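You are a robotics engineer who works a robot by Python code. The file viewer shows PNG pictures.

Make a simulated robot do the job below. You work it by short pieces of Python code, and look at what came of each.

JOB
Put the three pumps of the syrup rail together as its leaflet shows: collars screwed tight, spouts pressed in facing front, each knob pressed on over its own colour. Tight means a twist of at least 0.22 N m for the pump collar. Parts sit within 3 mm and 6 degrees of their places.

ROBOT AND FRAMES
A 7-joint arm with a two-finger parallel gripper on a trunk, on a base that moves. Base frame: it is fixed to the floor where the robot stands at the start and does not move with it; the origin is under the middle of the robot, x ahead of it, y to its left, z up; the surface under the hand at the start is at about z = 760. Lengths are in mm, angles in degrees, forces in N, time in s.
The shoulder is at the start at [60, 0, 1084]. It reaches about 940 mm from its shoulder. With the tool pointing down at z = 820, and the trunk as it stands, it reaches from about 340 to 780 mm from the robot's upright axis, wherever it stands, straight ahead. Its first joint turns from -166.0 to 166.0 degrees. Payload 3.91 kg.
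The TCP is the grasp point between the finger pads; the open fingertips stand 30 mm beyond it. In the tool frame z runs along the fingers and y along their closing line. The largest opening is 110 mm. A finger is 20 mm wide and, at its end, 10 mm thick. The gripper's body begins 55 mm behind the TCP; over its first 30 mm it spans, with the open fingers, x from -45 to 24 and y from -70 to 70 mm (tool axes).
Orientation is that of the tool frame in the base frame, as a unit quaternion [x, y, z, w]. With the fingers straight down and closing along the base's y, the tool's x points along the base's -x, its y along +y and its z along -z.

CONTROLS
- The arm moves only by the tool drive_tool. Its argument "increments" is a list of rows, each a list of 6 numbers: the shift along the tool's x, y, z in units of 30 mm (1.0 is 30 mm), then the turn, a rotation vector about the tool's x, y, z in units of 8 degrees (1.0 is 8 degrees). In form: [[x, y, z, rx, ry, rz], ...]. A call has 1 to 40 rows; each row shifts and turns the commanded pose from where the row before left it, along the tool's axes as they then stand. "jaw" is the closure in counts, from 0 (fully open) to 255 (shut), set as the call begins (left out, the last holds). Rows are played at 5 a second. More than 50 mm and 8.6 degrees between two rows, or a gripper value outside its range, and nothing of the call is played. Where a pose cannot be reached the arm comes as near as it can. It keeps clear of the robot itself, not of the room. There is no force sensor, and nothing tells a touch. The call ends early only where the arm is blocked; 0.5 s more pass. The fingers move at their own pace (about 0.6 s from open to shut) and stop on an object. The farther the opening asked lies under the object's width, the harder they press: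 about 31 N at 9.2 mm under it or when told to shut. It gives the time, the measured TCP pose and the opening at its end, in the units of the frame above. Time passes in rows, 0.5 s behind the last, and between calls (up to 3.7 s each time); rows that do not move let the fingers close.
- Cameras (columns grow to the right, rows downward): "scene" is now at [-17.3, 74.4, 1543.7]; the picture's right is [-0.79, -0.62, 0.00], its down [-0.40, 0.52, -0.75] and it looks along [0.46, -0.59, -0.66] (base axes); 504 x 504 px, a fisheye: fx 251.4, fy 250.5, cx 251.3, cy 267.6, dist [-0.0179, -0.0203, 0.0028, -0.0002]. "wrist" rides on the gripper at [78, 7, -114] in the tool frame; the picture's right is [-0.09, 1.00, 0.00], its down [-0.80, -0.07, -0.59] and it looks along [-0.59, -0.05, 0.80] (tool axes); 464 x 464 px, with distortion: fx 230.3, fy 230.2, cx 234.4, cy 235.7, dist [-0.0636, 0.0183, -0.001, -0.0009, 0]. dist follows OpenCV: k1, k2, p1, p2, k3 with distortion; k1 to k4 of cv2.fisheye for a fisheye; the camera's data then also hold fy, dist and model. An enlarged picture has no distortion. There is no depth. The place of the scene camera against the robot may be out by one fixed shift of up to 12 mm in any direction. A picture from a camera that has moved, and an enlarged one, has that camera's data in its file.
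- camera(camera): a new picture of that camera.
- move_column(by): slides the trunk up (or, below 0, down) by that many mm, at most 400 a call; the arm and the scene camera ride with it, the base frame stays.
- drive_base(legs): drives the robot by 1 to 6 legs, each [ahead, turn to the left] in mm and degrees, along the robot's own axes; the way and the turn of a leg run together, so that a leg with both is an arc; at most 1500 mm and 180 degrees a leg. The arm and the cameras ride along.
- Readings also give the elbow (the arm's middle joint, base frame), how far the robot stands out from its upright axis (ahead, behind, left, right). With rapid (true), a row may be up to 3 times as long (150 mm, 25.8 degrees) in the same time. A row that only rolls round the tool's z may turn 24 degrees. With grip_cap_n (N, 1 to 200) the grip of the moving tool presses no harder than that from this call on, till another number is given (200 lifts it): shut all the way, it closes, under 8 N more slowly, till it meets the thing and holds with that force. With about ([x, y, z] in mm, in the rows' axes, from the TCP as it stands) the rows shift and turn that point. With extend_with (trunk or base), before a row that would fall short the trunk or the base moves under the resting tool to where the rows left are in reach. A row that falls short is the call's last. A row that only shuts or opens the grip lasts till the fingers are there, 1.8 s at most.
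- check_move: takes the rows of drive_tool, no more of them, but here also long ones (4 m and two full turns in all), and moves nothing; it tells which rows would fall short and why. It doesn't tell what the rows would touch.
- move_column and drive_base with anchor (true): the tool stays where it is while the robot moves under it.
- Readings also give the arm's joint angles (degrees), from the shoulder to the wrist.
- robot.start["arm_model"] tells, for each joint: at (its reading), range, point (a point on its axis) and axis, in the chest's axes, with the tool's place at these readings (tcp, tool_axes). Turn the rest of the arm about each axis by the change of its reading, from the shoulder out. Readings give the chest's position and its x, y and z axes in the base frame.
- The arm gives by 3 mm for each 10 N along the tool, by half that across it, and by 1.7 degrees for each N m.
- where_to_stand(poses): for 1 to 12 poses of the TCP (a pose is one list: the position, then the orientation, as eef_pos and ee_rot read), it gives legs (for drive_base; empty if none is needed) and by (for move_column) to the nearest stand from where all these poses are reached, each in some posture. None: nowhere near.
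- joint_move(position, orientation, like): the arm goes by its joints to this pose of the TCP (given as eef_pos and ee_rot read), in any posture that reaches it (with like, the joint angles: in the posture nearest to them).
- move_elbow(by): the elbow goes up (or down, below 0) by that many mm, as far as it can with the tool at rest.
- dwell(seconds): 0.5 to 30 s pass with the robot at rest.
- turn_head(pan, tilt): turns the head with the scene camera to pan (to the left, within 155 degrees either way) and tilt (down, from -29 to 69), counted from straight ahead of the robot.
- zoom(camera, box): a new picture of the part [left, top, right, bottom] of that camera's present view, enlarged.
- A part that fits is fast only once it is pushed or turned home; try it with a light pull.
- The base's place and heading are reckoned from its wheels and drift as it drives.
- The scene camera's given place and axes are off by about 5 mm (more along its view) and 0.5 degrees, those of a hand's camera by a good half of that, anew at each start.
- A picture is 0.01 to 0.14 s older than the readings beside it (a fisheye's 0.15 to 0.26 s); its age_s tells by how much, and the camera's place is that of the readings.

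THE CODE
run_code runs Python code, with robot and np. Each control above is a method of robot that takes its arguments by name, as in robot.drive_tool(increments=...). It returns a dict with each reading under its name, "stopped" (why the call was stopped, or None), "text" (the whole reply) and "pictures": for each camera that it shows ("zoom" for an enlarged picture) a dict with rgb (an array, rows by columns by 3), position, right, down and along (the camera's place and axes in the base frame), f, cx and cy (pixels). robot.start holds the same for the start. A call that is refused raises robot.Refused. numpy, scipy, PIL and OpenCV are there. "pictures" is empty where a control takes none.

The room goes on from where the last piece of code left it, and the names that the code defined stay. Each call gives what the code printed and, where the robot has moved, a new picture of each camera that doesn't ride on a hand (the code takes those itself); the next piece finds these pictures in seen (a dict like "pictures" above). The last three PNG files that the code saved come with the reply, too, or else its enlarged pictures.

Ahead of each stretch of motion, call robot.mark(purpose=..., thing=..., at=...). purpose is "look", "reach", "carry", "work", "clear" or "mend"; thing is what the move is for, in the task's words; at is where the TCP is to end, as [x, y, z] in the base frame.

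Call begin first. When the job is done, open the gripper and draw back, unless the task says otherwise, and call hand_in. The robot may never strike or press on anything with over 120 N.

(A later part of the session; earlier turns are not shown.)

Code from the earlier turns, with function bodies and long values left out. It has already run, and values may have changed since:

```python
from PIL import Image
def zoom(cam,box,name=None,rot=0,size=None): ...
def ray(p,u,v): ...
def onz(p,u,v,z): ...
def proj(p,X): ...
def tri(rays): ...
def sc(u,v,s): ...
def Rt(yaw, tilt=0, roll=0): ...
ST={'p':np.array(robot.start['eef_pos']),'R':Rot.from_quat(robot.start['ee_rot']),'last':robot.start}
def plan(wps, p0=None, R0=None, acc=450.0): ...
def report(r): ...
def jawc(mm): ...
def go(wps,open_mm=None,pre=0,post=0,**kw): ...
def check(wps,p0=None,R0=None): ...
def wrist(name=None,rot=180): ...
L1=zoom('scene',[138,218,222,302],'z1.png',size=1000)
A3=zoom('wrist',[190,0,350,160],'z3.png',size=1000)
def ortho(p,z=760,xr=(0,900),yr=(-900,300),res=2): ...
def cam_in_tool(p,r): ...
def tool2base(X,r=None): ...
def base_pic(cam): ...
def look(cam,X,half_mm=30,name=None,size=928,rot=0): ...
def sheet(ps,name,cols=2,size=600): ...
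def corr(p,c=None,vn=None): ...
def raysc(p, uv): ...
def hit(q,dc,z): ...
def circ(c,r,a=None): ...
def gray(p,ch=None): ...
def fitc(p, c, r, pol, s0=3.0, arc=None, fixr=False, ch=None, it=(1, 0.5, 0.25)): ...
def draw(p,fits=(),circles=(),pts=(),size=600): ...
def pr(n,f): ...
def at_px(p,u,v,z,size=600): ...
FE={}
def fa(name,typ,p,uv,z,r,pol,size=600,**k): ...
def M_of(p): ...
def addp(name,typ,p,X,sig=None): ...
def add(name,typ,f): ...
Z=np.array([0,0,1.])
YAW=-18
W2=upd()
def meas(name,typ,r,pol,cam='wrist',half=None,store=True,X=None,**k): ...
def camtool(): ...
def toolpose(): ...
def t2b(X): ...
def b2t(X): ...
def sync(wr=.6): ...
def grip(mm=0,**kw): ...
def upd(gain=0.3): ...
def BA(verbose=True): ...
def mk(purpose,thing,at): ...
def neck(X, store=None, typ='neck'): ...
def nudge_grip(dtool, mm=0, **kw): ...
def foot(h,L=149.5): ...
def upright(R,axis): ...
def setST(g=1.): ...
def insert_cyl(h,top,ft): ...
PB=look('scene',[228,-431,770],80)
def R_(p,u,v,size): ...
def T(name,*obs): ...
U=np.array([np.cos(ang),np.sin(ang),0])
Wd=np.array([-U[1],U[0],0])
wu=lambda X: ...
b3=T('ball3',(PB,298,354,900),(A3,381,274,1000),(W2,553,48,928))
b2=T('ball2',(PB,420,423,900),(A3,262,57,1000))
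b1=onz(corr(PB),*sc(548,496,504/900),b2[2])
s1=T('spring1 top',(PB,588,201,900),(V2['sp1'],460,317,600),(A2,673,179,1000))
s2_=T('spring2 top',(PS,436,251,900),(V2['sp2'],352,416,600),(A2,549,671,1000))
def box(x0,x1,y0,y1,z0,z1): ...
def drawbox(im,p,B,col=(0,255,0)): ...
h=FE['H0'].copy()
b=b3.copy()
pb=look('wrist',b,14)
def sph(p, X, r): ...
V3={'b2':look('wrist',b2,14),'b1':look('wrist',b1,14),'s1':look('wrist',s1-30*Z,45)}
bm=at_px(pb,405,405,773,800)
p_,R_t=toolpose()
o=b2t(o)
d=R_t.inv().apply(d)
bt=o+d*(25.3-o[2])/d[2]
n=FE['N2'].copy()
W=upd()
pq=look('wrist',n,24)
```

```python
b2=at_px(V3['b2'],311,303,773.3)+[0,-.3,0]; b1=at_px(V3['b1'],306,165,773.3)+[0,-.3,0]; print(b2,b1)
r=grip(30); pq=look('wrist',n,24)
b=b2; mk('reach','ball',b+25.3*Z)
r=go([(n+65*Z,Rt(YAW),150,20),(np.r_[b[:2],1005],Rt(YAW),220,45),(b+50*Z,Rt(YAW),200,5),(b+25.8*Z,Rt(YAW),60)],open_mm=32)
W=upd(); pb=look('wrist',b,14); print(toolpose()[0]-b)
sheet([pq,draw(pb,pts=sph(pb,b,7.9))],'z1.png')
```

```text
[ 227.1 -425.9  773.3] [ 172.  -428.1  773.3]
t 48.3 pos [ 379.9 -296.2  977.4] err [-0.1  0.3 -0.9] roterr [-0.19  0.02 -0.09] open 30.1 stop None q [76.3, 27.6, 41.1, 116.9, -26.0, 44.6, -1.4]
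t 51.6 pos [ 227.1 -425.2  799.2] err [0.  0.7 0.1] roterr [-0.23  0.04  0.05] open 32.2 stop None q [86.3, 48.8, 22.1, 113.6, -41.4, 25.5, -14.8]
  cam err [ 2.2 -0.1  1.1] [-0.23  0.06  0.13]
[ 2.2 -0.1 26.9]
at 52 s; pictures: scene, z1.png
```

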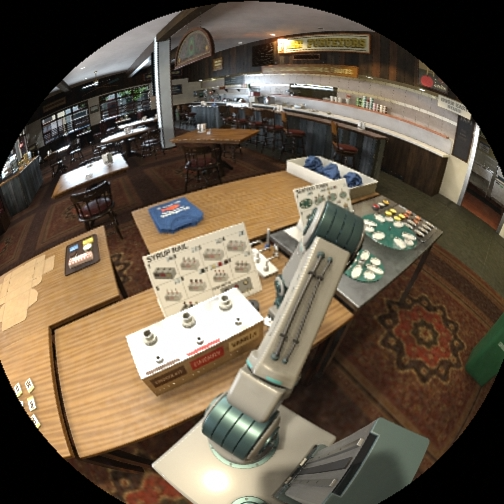

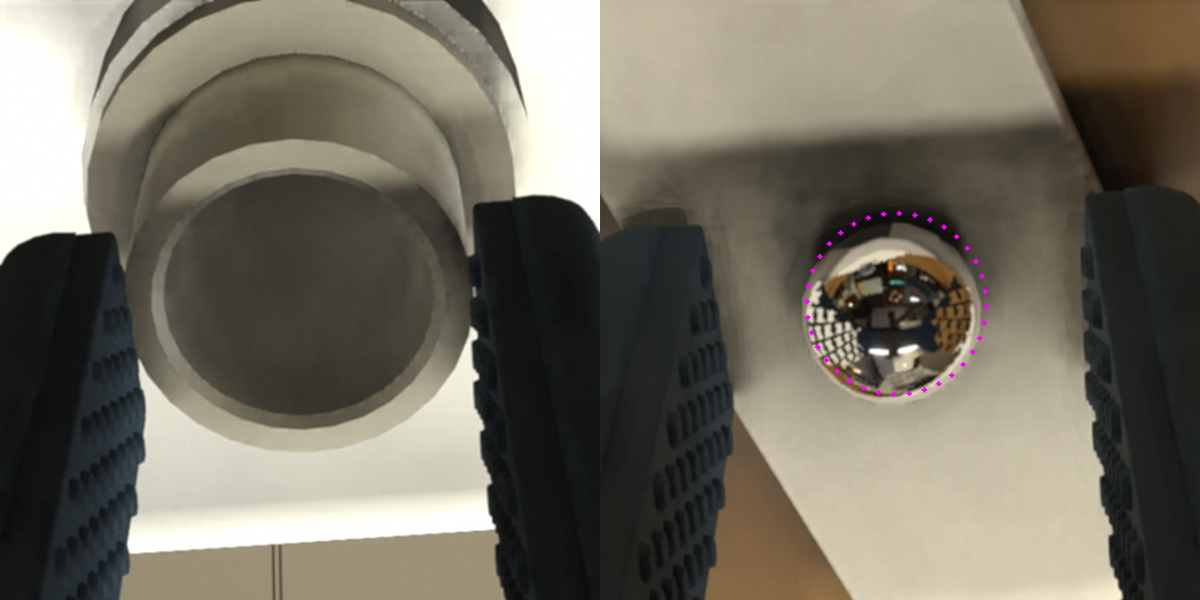

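```python
print(b2t(at_px(pb,291,312,773.3)))
r=nudge_grip([0.5,-.6,.9])
n=FE['N1'].copy(); n[2]=945.7
mk('carry','ball',n+33*Z)
r=go([(np.r_[ST['p'][:2],1020],Rt(YAW),220,50),(np.r_[n[:2],1020],Rt(YAW),220,30),(n+33.5*Z,Rt(YAW),80)])
W=upd(); pq=look('wrist',n,24); bt=np.array([0,0,25.3])
Image.fromarray(draw(pq,circles=[(n,16),(n,13.2)],pts=sph(pq,t2b(bt),7.9),size=700)).save('z1.png'); print(t2b(bt)-n)
```

```text
[ 1.4 -1.  26.9]
t 52.1 pos [ 226.7 -427.2  799.2] err [-0.1 -1.   0.8] roterr [-0.16  0.02  0.03] open 14.0 stop None q [86.4, 48.8, 22.0, 113.5, -41.5, 25.4, -15.0]
t 56.1 pos [ 423.7 -168.1  979.7] err [ 0.7 -0.1  0.5] roterr [-0.23  0.04  0.05] open 14.0 stop None q [63.9, 24.1, 46.2, 123.5, -26.2, 42.4, 17.7]
  cam err [1.6 1.2 0.3] [-0.15  0.12  0.09]
[1.5 1.2 8.5]
at 56 s; pictures: scene, z1.png
```

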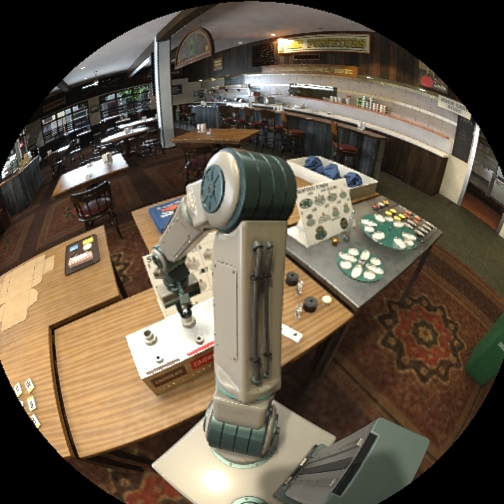

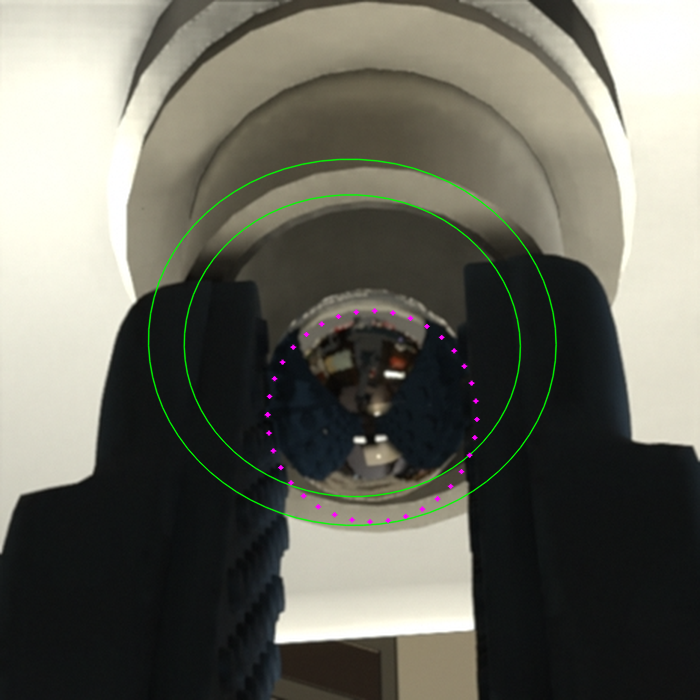

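```python
r=grip(30); pq=look('wrist',n,24)
b=b1; mk('reach','ball',b+25.3*Z)
r=go([(n+70*Z,Rt(YAW),150,20),(np.r_[b[:2],1015],Rt(YAW),220,60),(b+50*Z,Rt(YAW),200,5),(b+25.3*Z,Rt(YAW),60)],open_mm=32)
W=upd(); pb=look('wrist',b,14); print(toolpose()[0]-b); Image.fromarray(W['rgb']).resize((928,928),Image.LANCZOS).save('w.png')
sheet([pq,draw(pb,pts=sph(pb,b,7.9))],'z1.png')
```

```text
t 56.7 pos [ 423.9 -168.1  979.6] err [ 0.6 -0.2  0.3] roterr [-0.17  0.01  0.03] open 30.1 stop None q [63.9, 24.1, 46.2, 123.5, -26.2, 42.4, 17.7]
t 61.0 pos [ 171.3 -429.6  798.9] err [-0.7 -1.5  0.3] roterr [ 0.17  0.32 -0.06] open 32.4 stop None q [91.9, 47.7, 20.2, 116.1, -40.7, 23.6, -21.6]
  cam err [-0.4  0.1 -0. ] [0.21 0.41 0.02]
[-0.4  0.1 25.3]
at 61 s; pictures: scene, w.png, z1.png
```

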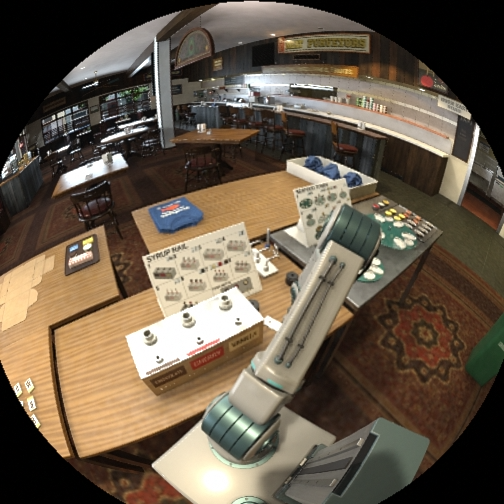

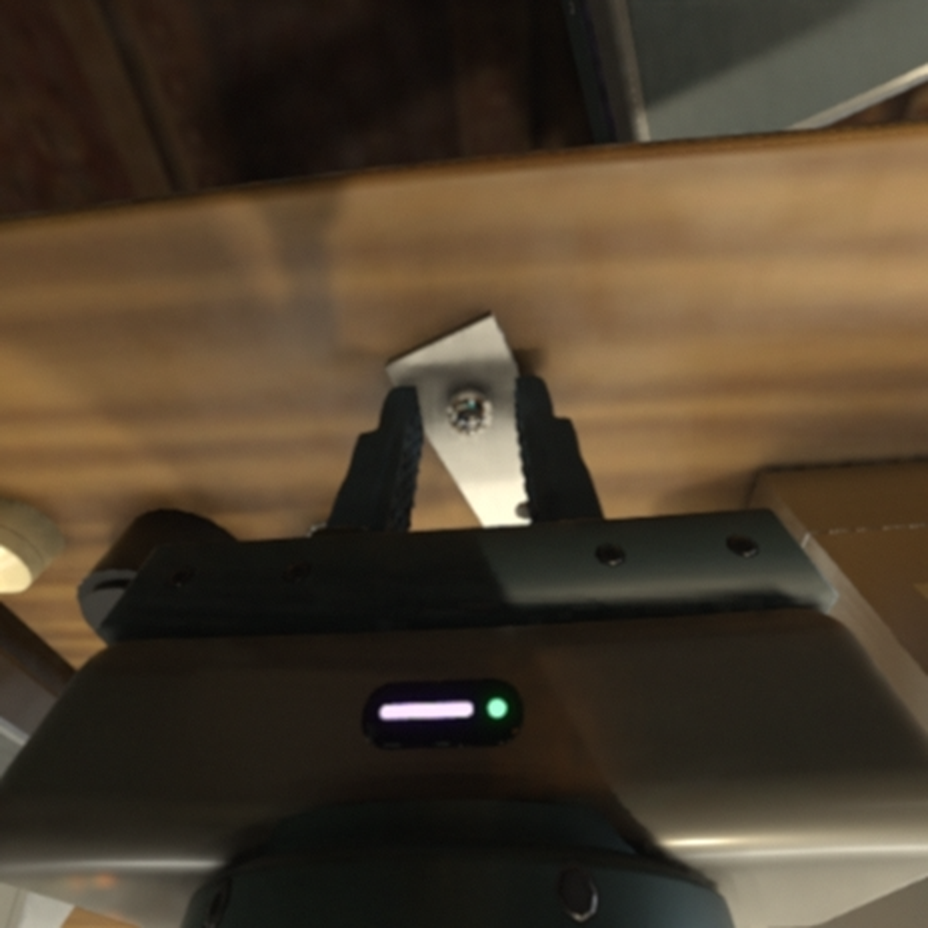

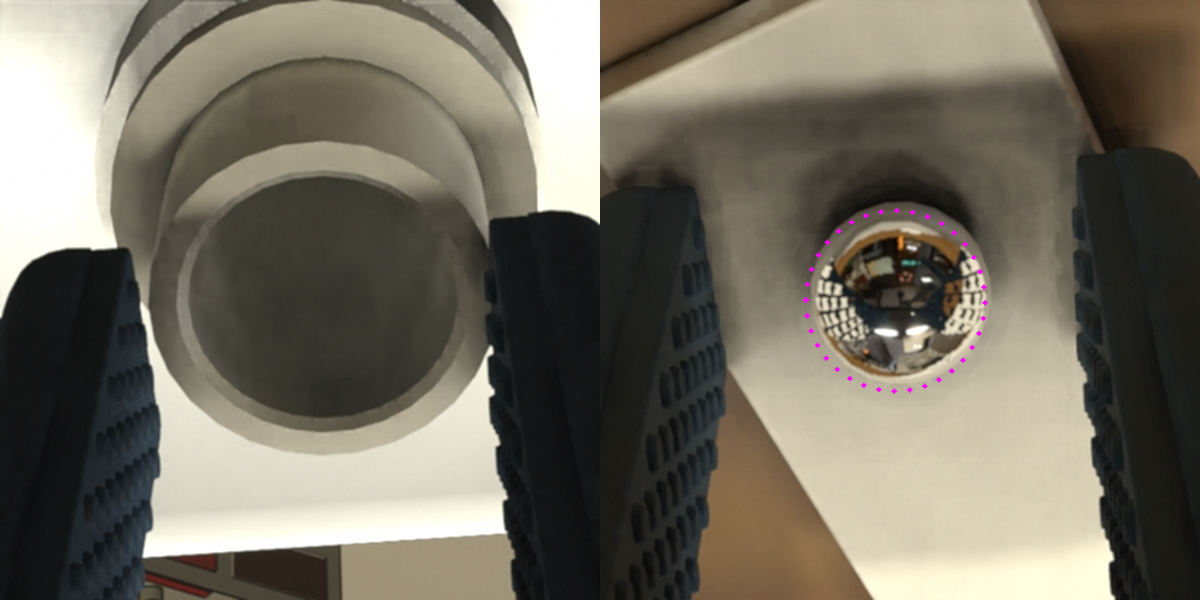

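```python
for i in range(3):
    X=np.r_[FE['H%d'%i][:2],945.1]; f=meas('N%d'%i,'neck%d'%i,12.3,1,cam='scene',X=X,s0=2,store=False)
    if i==0: FE['N0']=f['c'].copy()
r=grip(0)
n=FE['N0'].copy(); n[2]=945.7
mk('carry','ball',n+33*Z)
r=go([(np.r_[ST['p'][:2],1030],Rt(YAW),220,60),(np.r_[n[:2],1030],Rt(YAW),230,35),(n+33.5*Z,Rt(YAW),80)])
W=upd(); pq=look('wrist',n,24); bt=np.array([0.5,0,25.3])
Image.fromarray(draw(pq,circles=[(n,16),(n,13.2)],pts=sph(pq,t2b(bt),7.9),size=700)).save('z1.png'); print(t2b(bt)-n)
```

```text
N0 [462.83 -39.92 945.1 ] r 12.31 rms 0.02 n 72
N1 [ 422.89 -167.7   945.1 ] r 12.34 rms 0.02 n 72
N2 [ 380.45 -296.86  945.1 ] r 12.29 rms 0.02 n 72
t 61.6 pos [ 171.4 -429.6  798.8] err [-0.4 -1.3  0.2] roterr [ 0.13  0.32 -0.05] open 14.0 stop None q [91.9, 47.7, 20.2, 116.1, -40.7, 23.6, -21.6]
t 66.2 pos [463.5 -41.7 979.8] err [ 0.7 -1.8  0.6] roterr [ 0.36  0.06 -0.06] open 14.0 stop None q [47.2, 26.3, 49.4, 122.4, -28.8, 43.6, 38.9]
  cam err [ 2.  -0.8  0.4] [ 0.27 -0.01 -0.11]
[ 1.6 -0.6  8.6]
at 66 s; pictures: scene, z1.png
```

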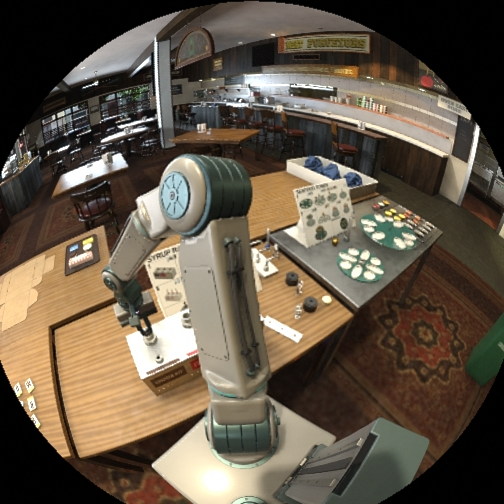

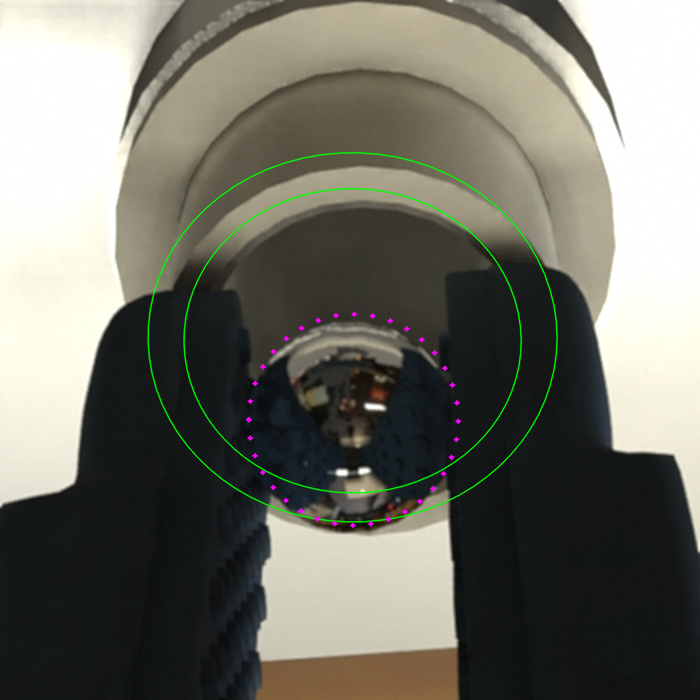

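```python
r=grip(30); pq=look('wrist',n,24)
s=s1.copy(); mk('reach','spring',s+16*Z)
r=go([(n+70*Z,Rt(YAW),150,20),(np.r_[s[:2],1010],Rt(YAW),230,70),(s+45*Z,Rt(YAW),200,5),(s+16*Z,Rt(YAW),70)],open_mm=44)
W=upd(); ps=look('wrist',s-25*Z,30); print(toolpose()[0]-s); Image.fromarray(W['rgb']).resize((928,928),Image.LANCZOS).save('w.png')
sheet([pq,draw(ps,circles=[(s,10.8),(np.r_[s[:2],762],10.8)],size=800)],'z1.png',2,800)
```

```text
t 66.8 pos [463.8 -40.2 979.4] err [0.6 0.1 0.1] roterr [ 0.26  0.05 -0.03] open 30.1 stop None q [47.2, 26.3, 49.4, 122.4, -28.7, 43.7, 38.8]
t 71.5 pos [ 212.9 -517.   844.7] err [-1.2 -0.7  0.3] roterr [-0.21  0.15 -0.06] open 44.2 stop None q [96.7, 52.7, 33.0, 97.4, -40.3, 42.2, -25.1]
  cam err [-1.3 -0.   0.6] [-0.3   0.02 -0.03]
[-1.3 -0.  16.6]
at 72 s; pictures: scene, w.png, z1.png
```

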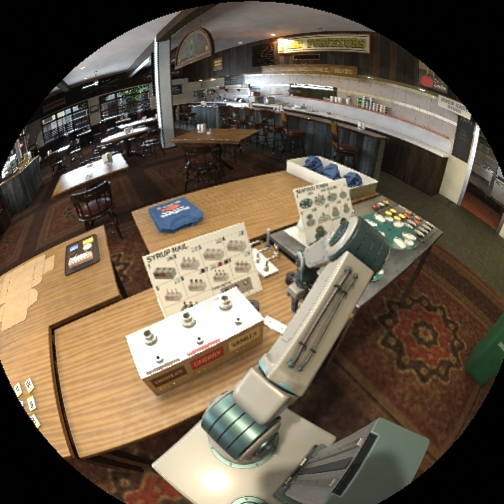

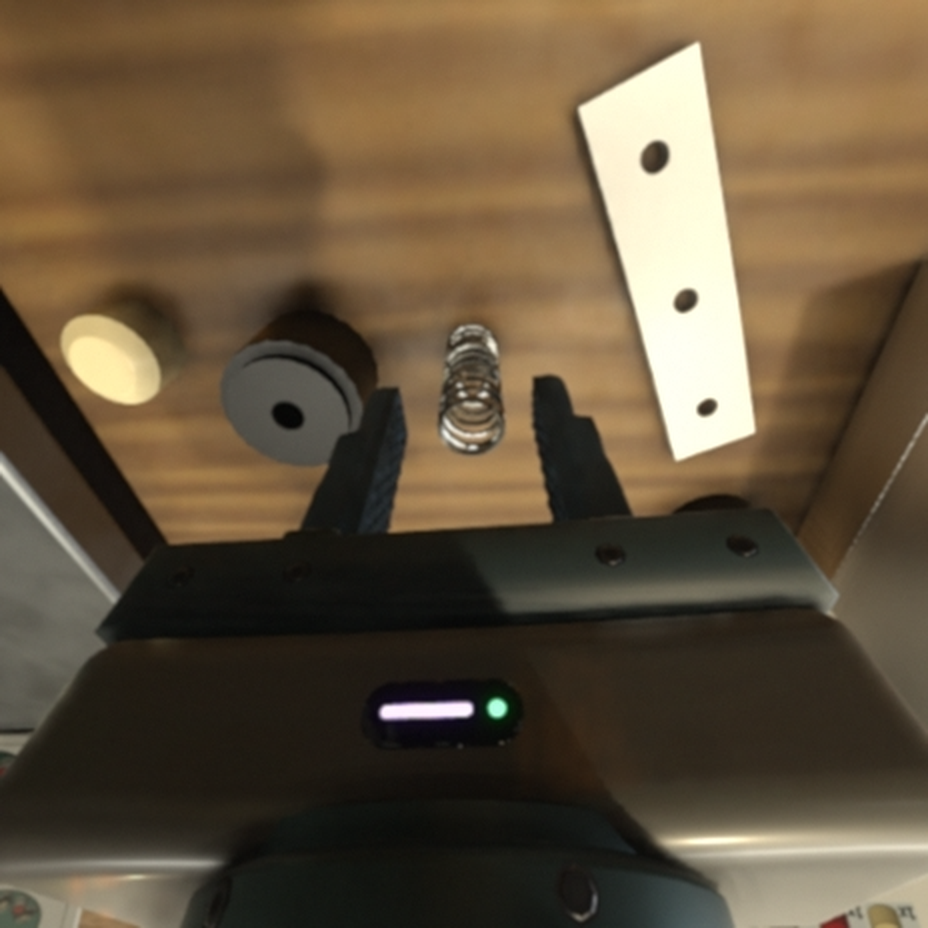

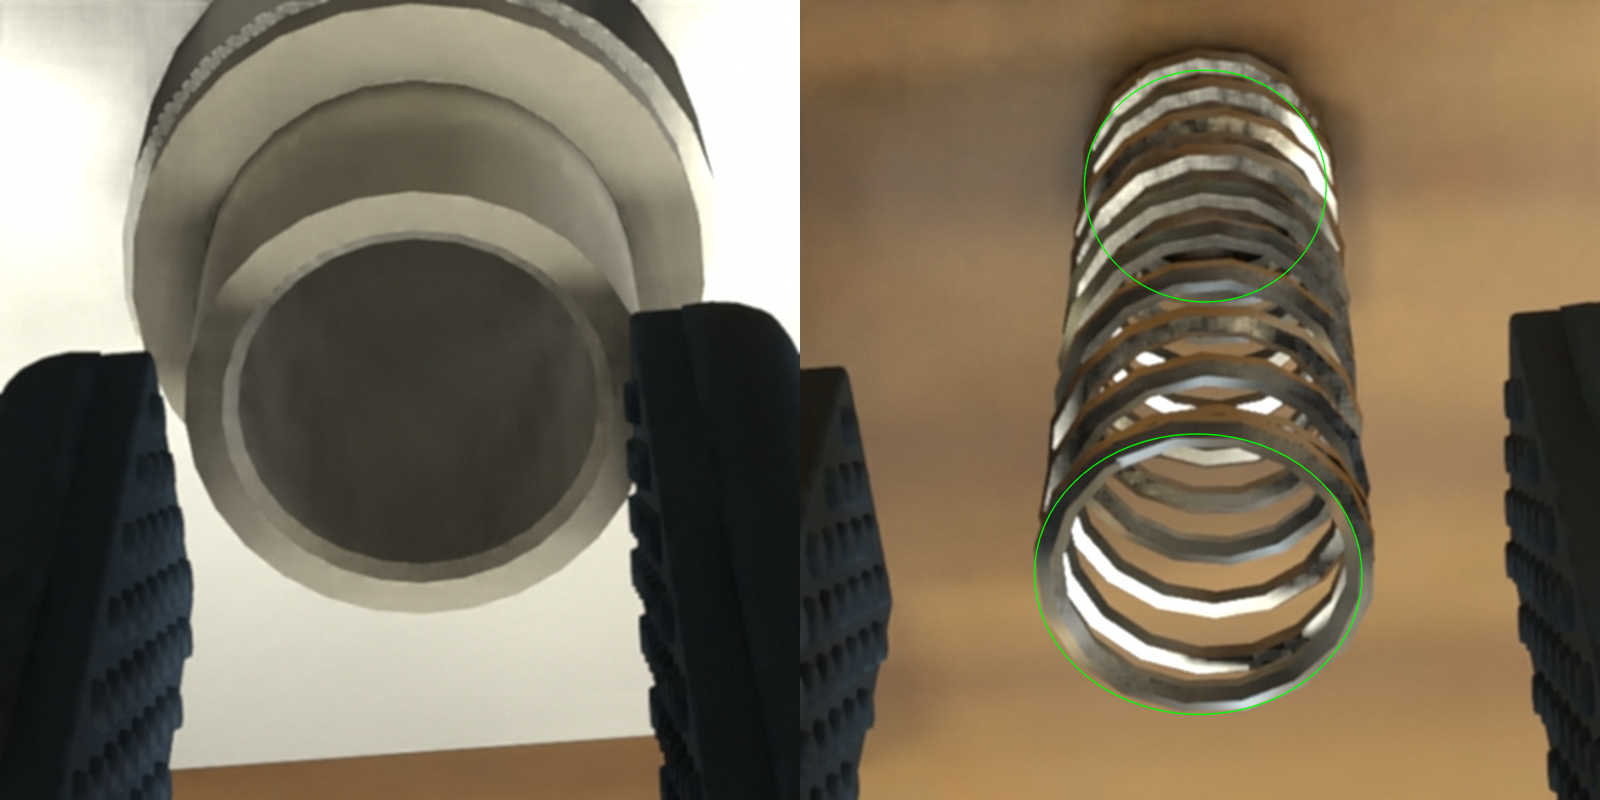

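```python
st=at_px(ps,405,568,828.3,800); print(b2t(st))
r=nudge_grip([-.6,.7,0],mm=16)
n=FE['N2'].copy(); n[2]=945.7
L=844.9-761.5
mk('carry','spring',n+33*Z)
r=go([(np.r_[ST['p'][:2],1060],Rt(YAW),220,60),(np.r_[n[:2],1060],Rt(YAW),220,22),(n+(L+7)*Z,Rt(YAW),80)])
W=upd(); pq=look('wrist',n+15*Z,30); pt=look('wrist',t2b([0,0,17]),14)
sheet([draw(pq,circles=[(n,16),(n,13.2),(t2b([0,0,L-1]),11.2)],size=800),draw(pt,circles=[(t2b([0,0,16.6]),11.2)],size=800)],'z1.png',2,800); print(t2b([0,0,L])-n)
```

```text
[-0.5  1.1 16.7]
t 72.5 pos [ 213.6 -516.3  845.7] err [-0.9 -0.3  1.1] roterr [-0.13  0.12 -0.05] open 21.0 stop None q [96.6, 52.6, 33.0, 97.5, -40.3, 42.2, -25.0]
t 75.8 pos [ 381.2 -296.4 1037.5] err [0.8 0.3 1.4] roterr [-0.21  0.15 -0.06] open 21.0 stop None q [84.6, 23.7, 51.4, 113.4, -23.3, 53.5, -3.2]
  cam err [ 0.8 -0.8  1.8] [-0.27  0.12 -0.06]
[ 0.6 -1.2  8.8]
at 76 s; pictures: scene, z1.png
```

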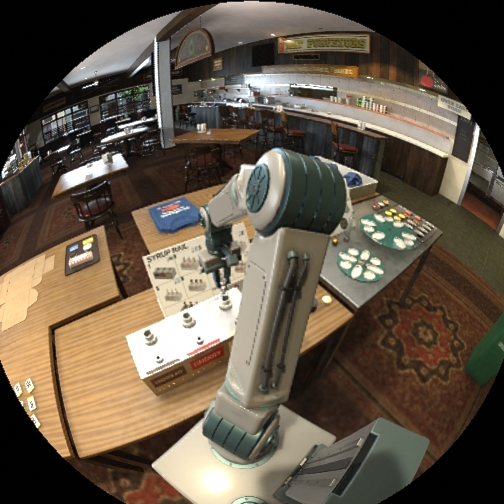

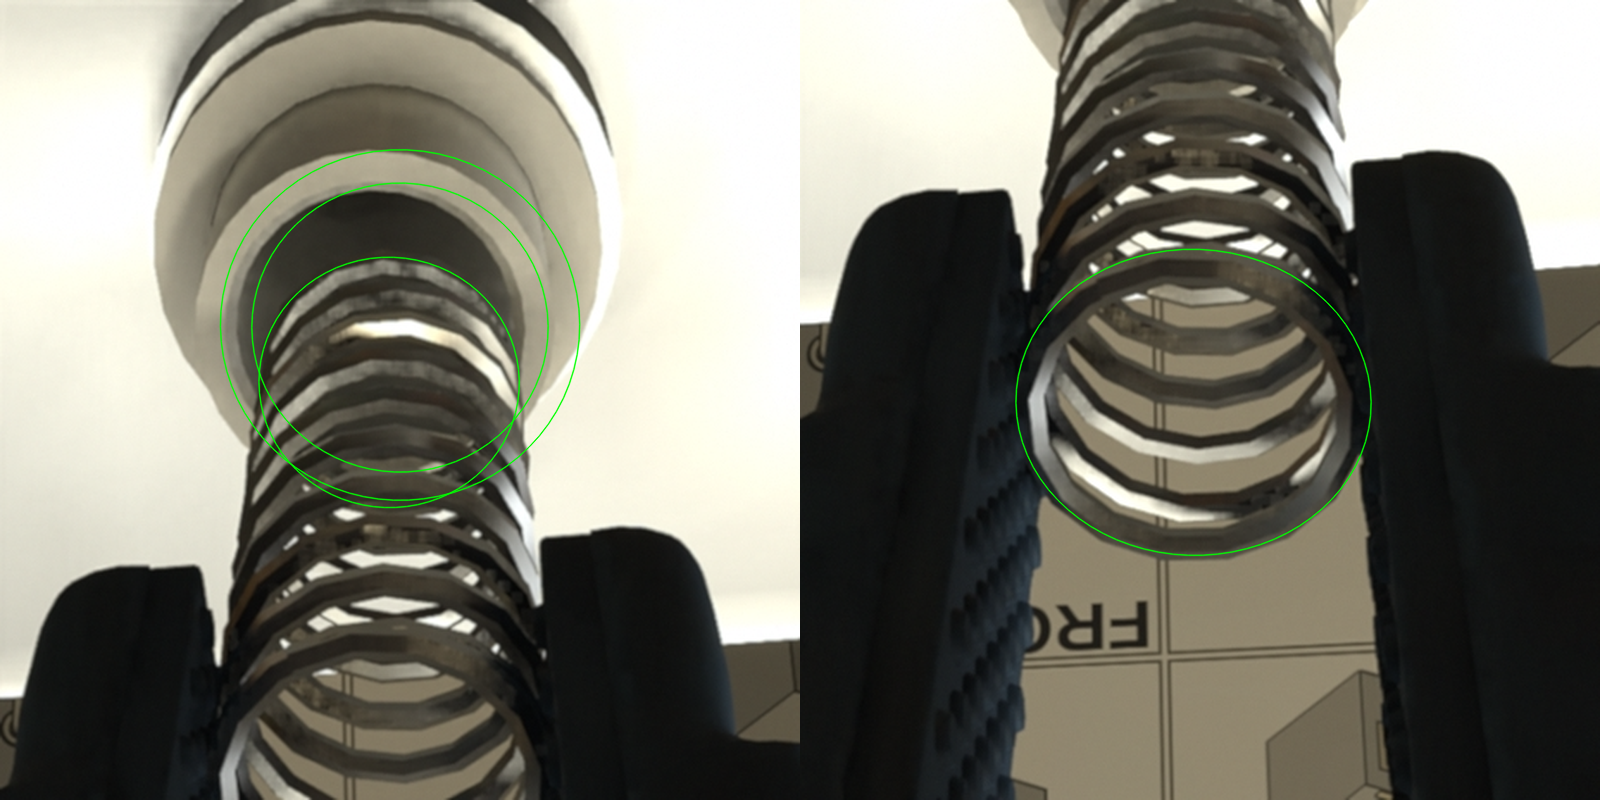

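```python
def mouth(p,n,arc=(-60,60),s0=2.5):
    f=fitc(p,np.r_[n[:2],945.1],12.25,1,s0,arc=arc,fixr=True); pr('mouth',f); return f
f=mouth(pq,n); foot_t=np.array([-.1,.1,L]); d=f['c']-t2b(foot_t); print(d, f['c']-n)
Image.fromarray(draw(pq,[f],circles=[(f['c']+.6*Z,16)],size=700)).save('z1.png')
```

```text
mouth [ 379.47 -298.73  945.1 ] r 12.25 rms 0.03 n 24
[-1.7 -0.9 -9.4] [-1.  -2.  -0.6]
at 76 s; pictures: z1.png
```

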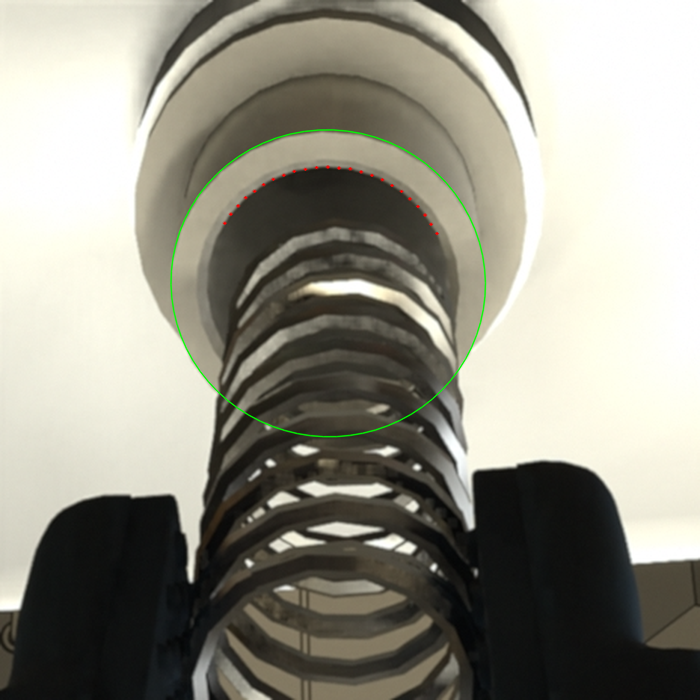

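```python
def lower_in(d,ztop,zend,R=None,v1=30,v2=90):
    # d: sideways correction; ztop: drop to where the foot meets the mouth
    p0=ST['p'].copy(); d=np.r_[d[:2],0]
    return go([(p0+d-(ztop-4)*Z,R,v1,1.5),(p0+d-(ztop+6)*Z,R,v1,0),(np.r_[(p0+d)[:2],zend+8],R,v2,0),(np.r_[(p0+d)[:2],zend],R,40)])
r=lower_in(d,8.5,978.5)
W=upd(0); pq=look('wrist',n,24,'z1.png',size=700)
```

```text
t 77.2 pos [ 379.3 -296.9  978.9] err [0.4 0.8 0.4] roterr [-0.14  0.11 -0.04] open 21.0 stop None q [79.9, 28.9, 45.7, 116.9, -29.1, 45.8, 1.3]
  cam err [0.8 0.8 0.9] [-0.19  0.04 -0.08]
at 77 s; pictures: scene, z1.png
```

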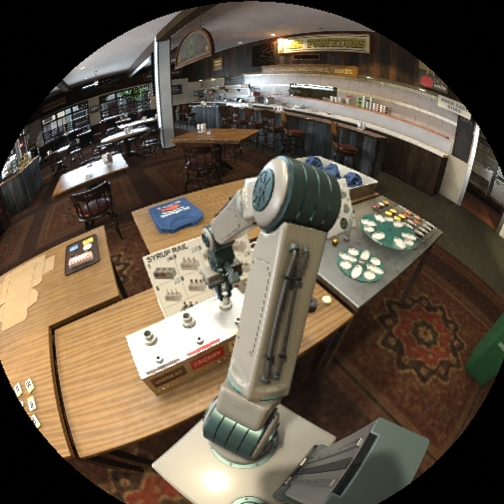

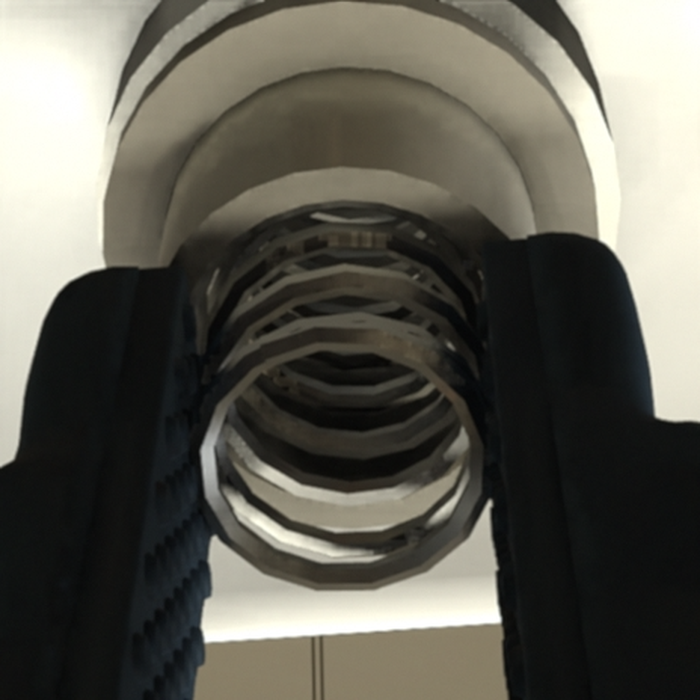

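```python
r=grip(44); W=upd(); pq=look('wrist',n,24)
s=s2_.copy(); s[2]=828.3; mk('reach','spring',s+16*Z)
r=go([(n+65*Z,Rt(YAW),150,20),(np.r_[s[:2],1000],Rt(YAW),230,70),(s+45*Z,Rt(YAW),200,5),(s+16*Z,Rt(YAW),70)])
W=upd(); ps=look('wrist',s-25*Z,30); print(toolpose()[0]-s); Image.fromarray(W['rgb']).resize((928,928),Image.LANCZOS).save('w.png')
sheet([pq,draw(ps,circles=[(s,11.2),(np.r_[s[:2],762],11.2)],size=800)],'z1.png',2,800)
```

```text
t 77.8 pos [ 379.3 -296.8  979.1] err [0.4 0.9 0.6] roterr [-0.14  0.11 -0.04] open 43.8 stop None q [79.9, 28.9, 45.7, 116.9, -29.2, 45.8, 1.3]
  cam err [0.7 0.8 1.1] [-0.22  0.03 -0.08]
t 81.3 pos [ 273.5 -624.   844.4] err [-0.7  0.7  0.1] roterr [ 0.02  0.11 -0.06] open 43.8 stop None q [88.4, 67.6, 36.0, 63.8, -39.0, 59.8, -32.8]
  cam err [-0.4  0.9 -0.5] [0.02 0.   0.  ]
[-0.4  0.9 15.5]
at 81 s; pictures: scene, w.png, z1.png
```

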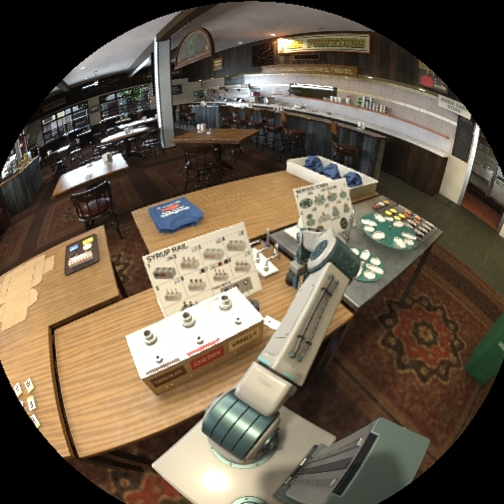

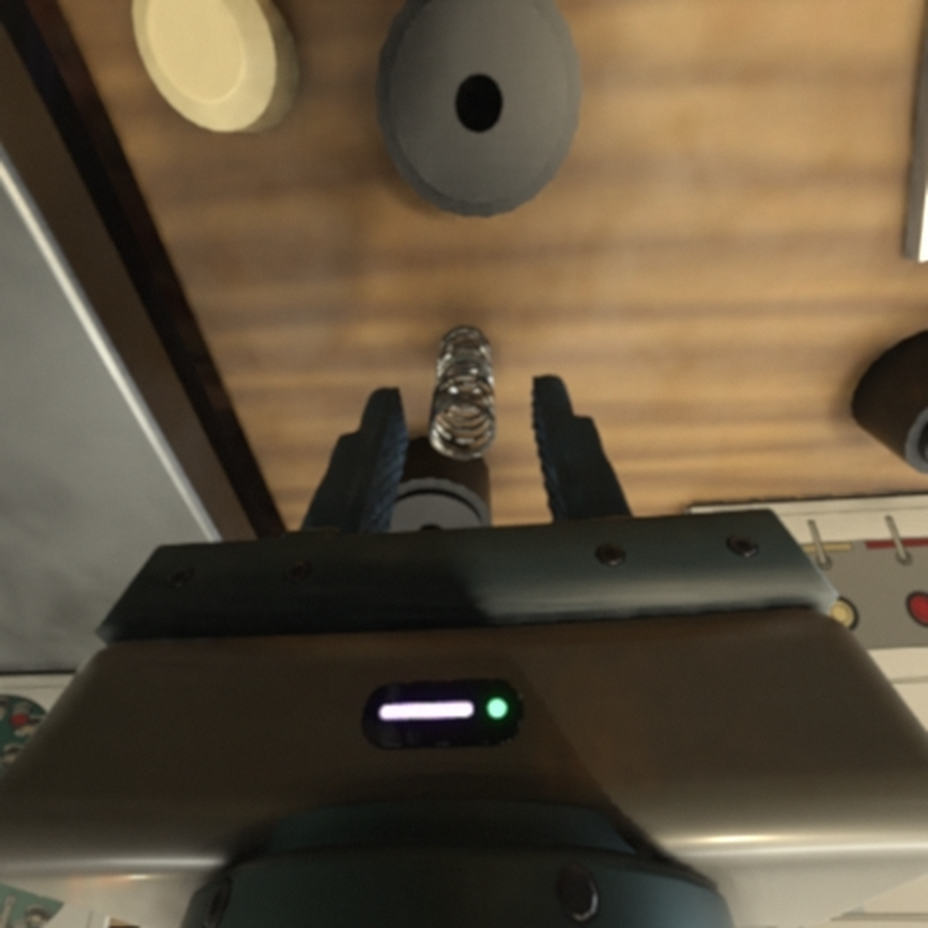

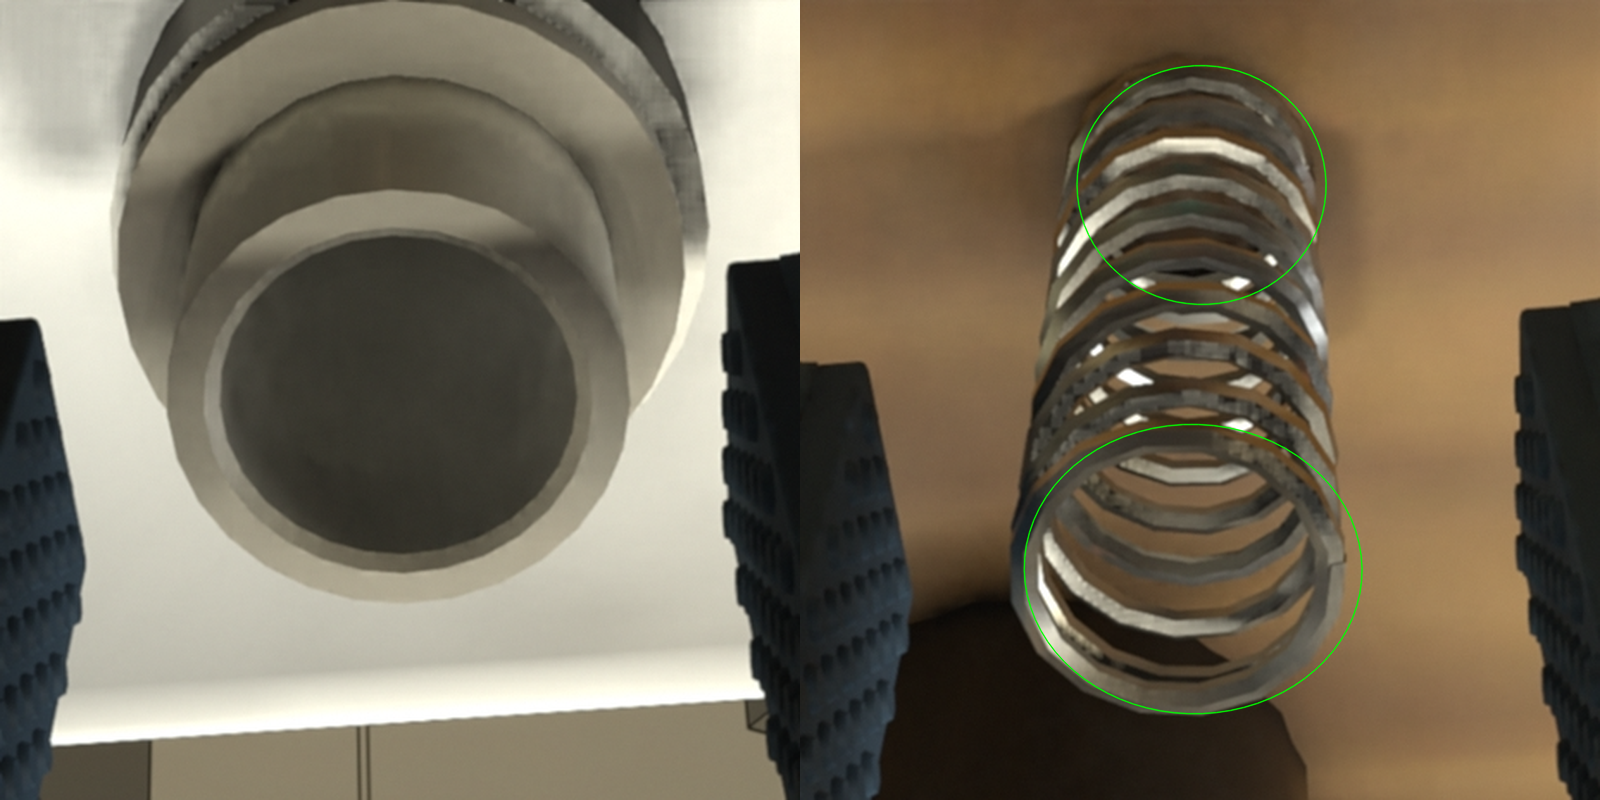

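```python
st=b2t(at_px(ps,378,572,828.3,800)); print(st)
r=nudge_grip([st[0],st[1],0],mm=16)
n=FE['N0'].copy(); n[2]=945.7
L=844.2-761.5
mk('carry','spring',n+33*Z)
ST['p']=np.r_[s2_[:2],ST['p'][2]]+.5*(ST['p']-np.r_[s2_[:2],ST['p'][2]])
r=go([(np.r_[ST['p'][:2],1000],Rt(YAW),220,80),([340,-440,1070],Rt(YAW),230,80),(np.r_[n[:2],1070],Rt(YAW),230,28),(n+(L+7)*Z,Rt(YAW),80)])
W=upd(); pq=look('wrist',n+15*Z,30); pt=look('wrist',t2b([0,0,17]),14)
f=mouth(pq,n); d=f['c']-t2b([0,0,L]); print(d)
sheet([draw(pq,[f],circles=[(f['c']+.6*Z,16),(t2b([0,0,L-1]),11.2)],size=800),draw(pt,circles=[(t2b([0,0,15.9]),11.2)],size=800)],'z1.png',2,800)
```

```text
[-0.4 -1.7 15.5]
t 81.8 pos [ 274.  -624.5  844.2] err [ 0.1  1.7 -0. ] roterr [ 0.01  0.1  -0.05] open 22.2 stop None q [88.3, 67.8, 35.9, 63.2, -38.9, 60.1, -33.1]
t 86.5 pos [ 461.   -41.  1035.4] err [-1.8 -1.1  0. ] roterr [ 0.02  0.11 -0.06] open 22.2 stop None q [54.2, 20.2, 56.7, 119.6, -21.8, 51.1, 33.0]
  cam err [-1.6 -1.7  1.2] [-0.1   0.07  0.02]
mouth [462.78 -40.09 945.1 ] r 12.25 rms 0.03 n 24
[ 1.7  1.7 -8.8]
at 86 s; pictures: scene, z1.png
```

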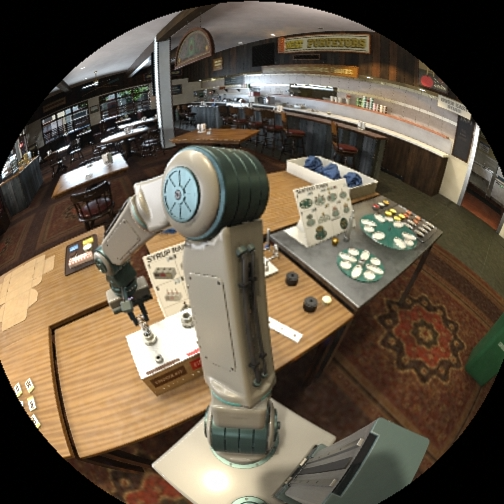

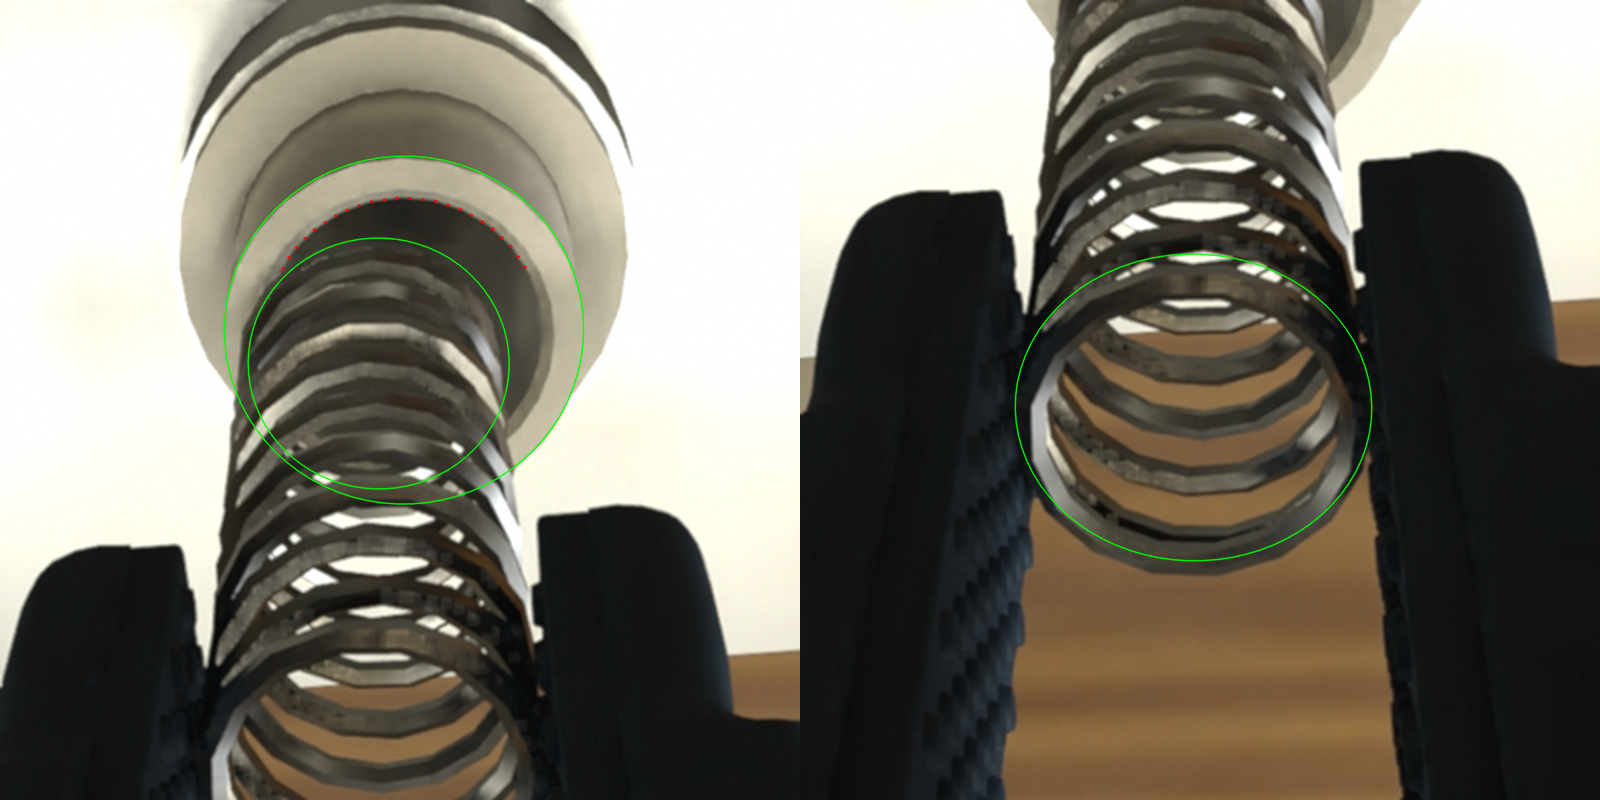

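```python
d=f['c']-t2b([-.5,-.5,L]); print(d)
r=lower_in(d,8,978.5)
W=upd(0); pq=look('wrist',n,24,'z1.png',size=600)
```

```text
[ 1.4  2.3 -8.8]
t 88.0 pos [464.5 -39.2 978.8] err [ 0.8 -1.2  0.3] roterr [ 0.03  0.09 -0.05] open 22.2 stop None q [46.9, 26.3, 49.7, 122.5, -29.3, 43.8, 39.8]
  cam err [ 1.1 -1.   0.2] [ 0.05 -0.02 -0.  ]
at 88 s; pictures: scene, z1.png
```

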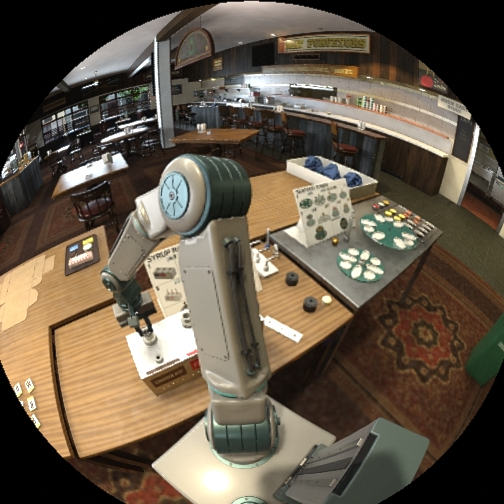

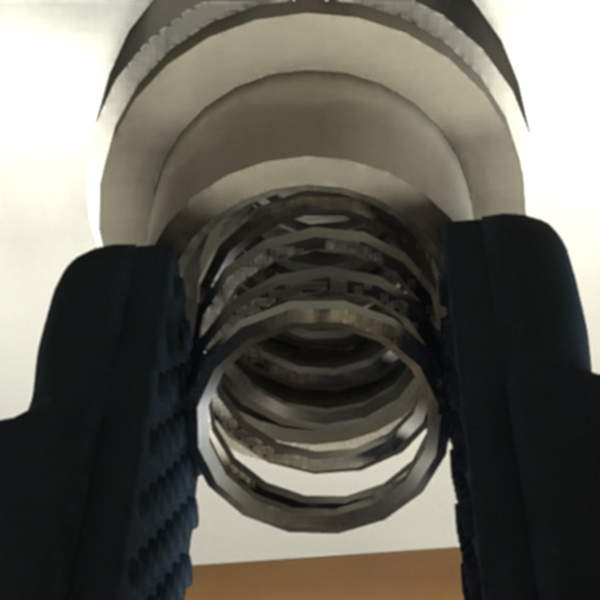

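```python
def P(w,u,z): return w*Wd+u*U+z*Z
wp=[(n+70*Z,Rt(YAW),150,20),(P(520,-110,1130),Rt(-45,3),220,60),(P(700,-50,1130),Rt(-100,12),220)]
check(wp)
r=grip(44); W=upd(); pq=look('wrist',n,24,'z1.png',size=500)
mk('look','plungers and knobs',wp[-1][0])
r=go(wp); W3=upd(); Image.fromarray(W3['rgb']).resize((928,928),Image.LANCZOS).save('w.png')
```

```text
14 every row is in reach
t 88.6 pos [465.2 -38.8 979.1] err [ 1.5 -0.8  0.6] roterr [ 0.03  0.09 -0.05] open 44.0 stop None q [46.7, 26.4, 49.6, 122.3, -29.3, 43.9, 39.9]
  cam err [0.9 0.5 0.6] [ 0.1   0.02 -0.02]
t 91.9 pos [ 680.5 -171.6 1130.7] err [-0.6 -2.6  0.7] roterr [ 0.15 -0.33 -0.  ] open 44.0 stop None q [24.2, 45.4, 27.9, 53.7, -31.4, 86.3, 99.0]
  cam err [-0.7 -1.9 -0.6] [ 0.07 -0.29  0.08]
at 92 s; pictures: scene, z1.png, w.png
```

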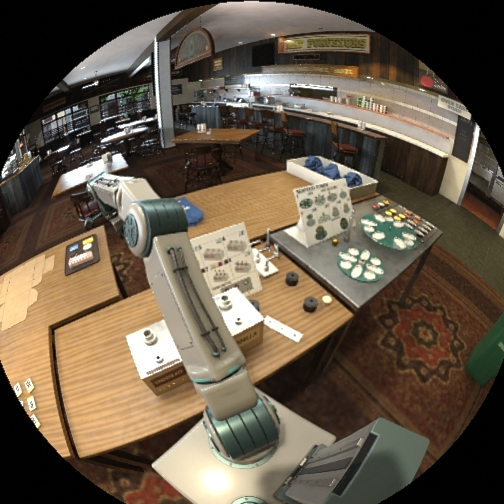

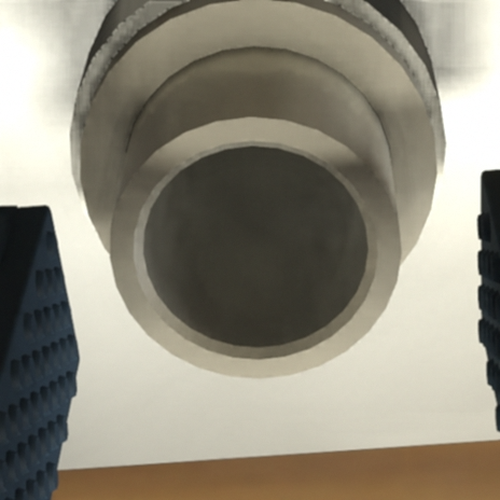

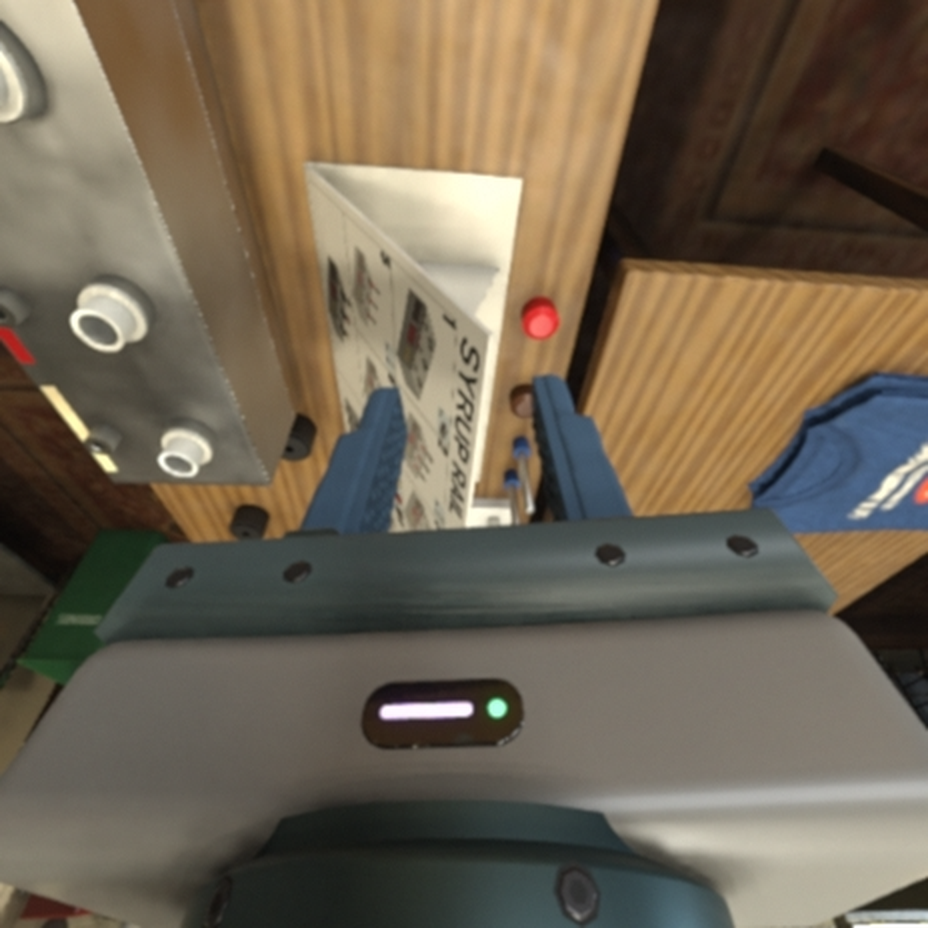

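```python
D1=zoom('wrist',[215,140,305,230],'z1.png',size=928); D2=zoom('wrist',[215,190,305,280],'z2.png',size=928); D3=zoom('wrist',[140,60,330,250],'z3.png',size=928)
for p in (D1,D2,D3): p['cam']='wrist'; p['t']=ST['last']['time']
for nm,uv,z in (('red',(540,320),780),('brown',(524,401),775),('pl1',(521,447),780),('pl2',(511,479),780),('baseFL',(306,163),763),('baseBL',(522,180),763),('edge',(657,0),760),('edge2',(568,380),760),('far',(624,260),760)):
    print(nm,wu(at_px(W3,*uv,z,928)))
print(T('topL',(W3,489,333,928),(L1,77,471,1000)))
DS=look('scene',P(560,450,800),200)
```

```text
red [790.4 106.  780. ]
brown [790.  221.9 775. ]
pl1 [796.4 298.9 780. ]
pl2 [790.9 366.7 780. ]
baseFL [565.8 -27.  763. ]
baseBL [755.4 -22.1 763. ]
edge [ 838.2 -144.2  760. ]
edge2 [843.7 198.1 760. ]
far [869.6  45.2 760. ]
topL [ 685.9 -197.5 1024.2] [0.5 0.5] wu [ 713.3  -24.4 1024.2]
[ 685.9 -197.5 1024.2]
at 92 s; pictures: z1.png, z2.png, z3.png
```

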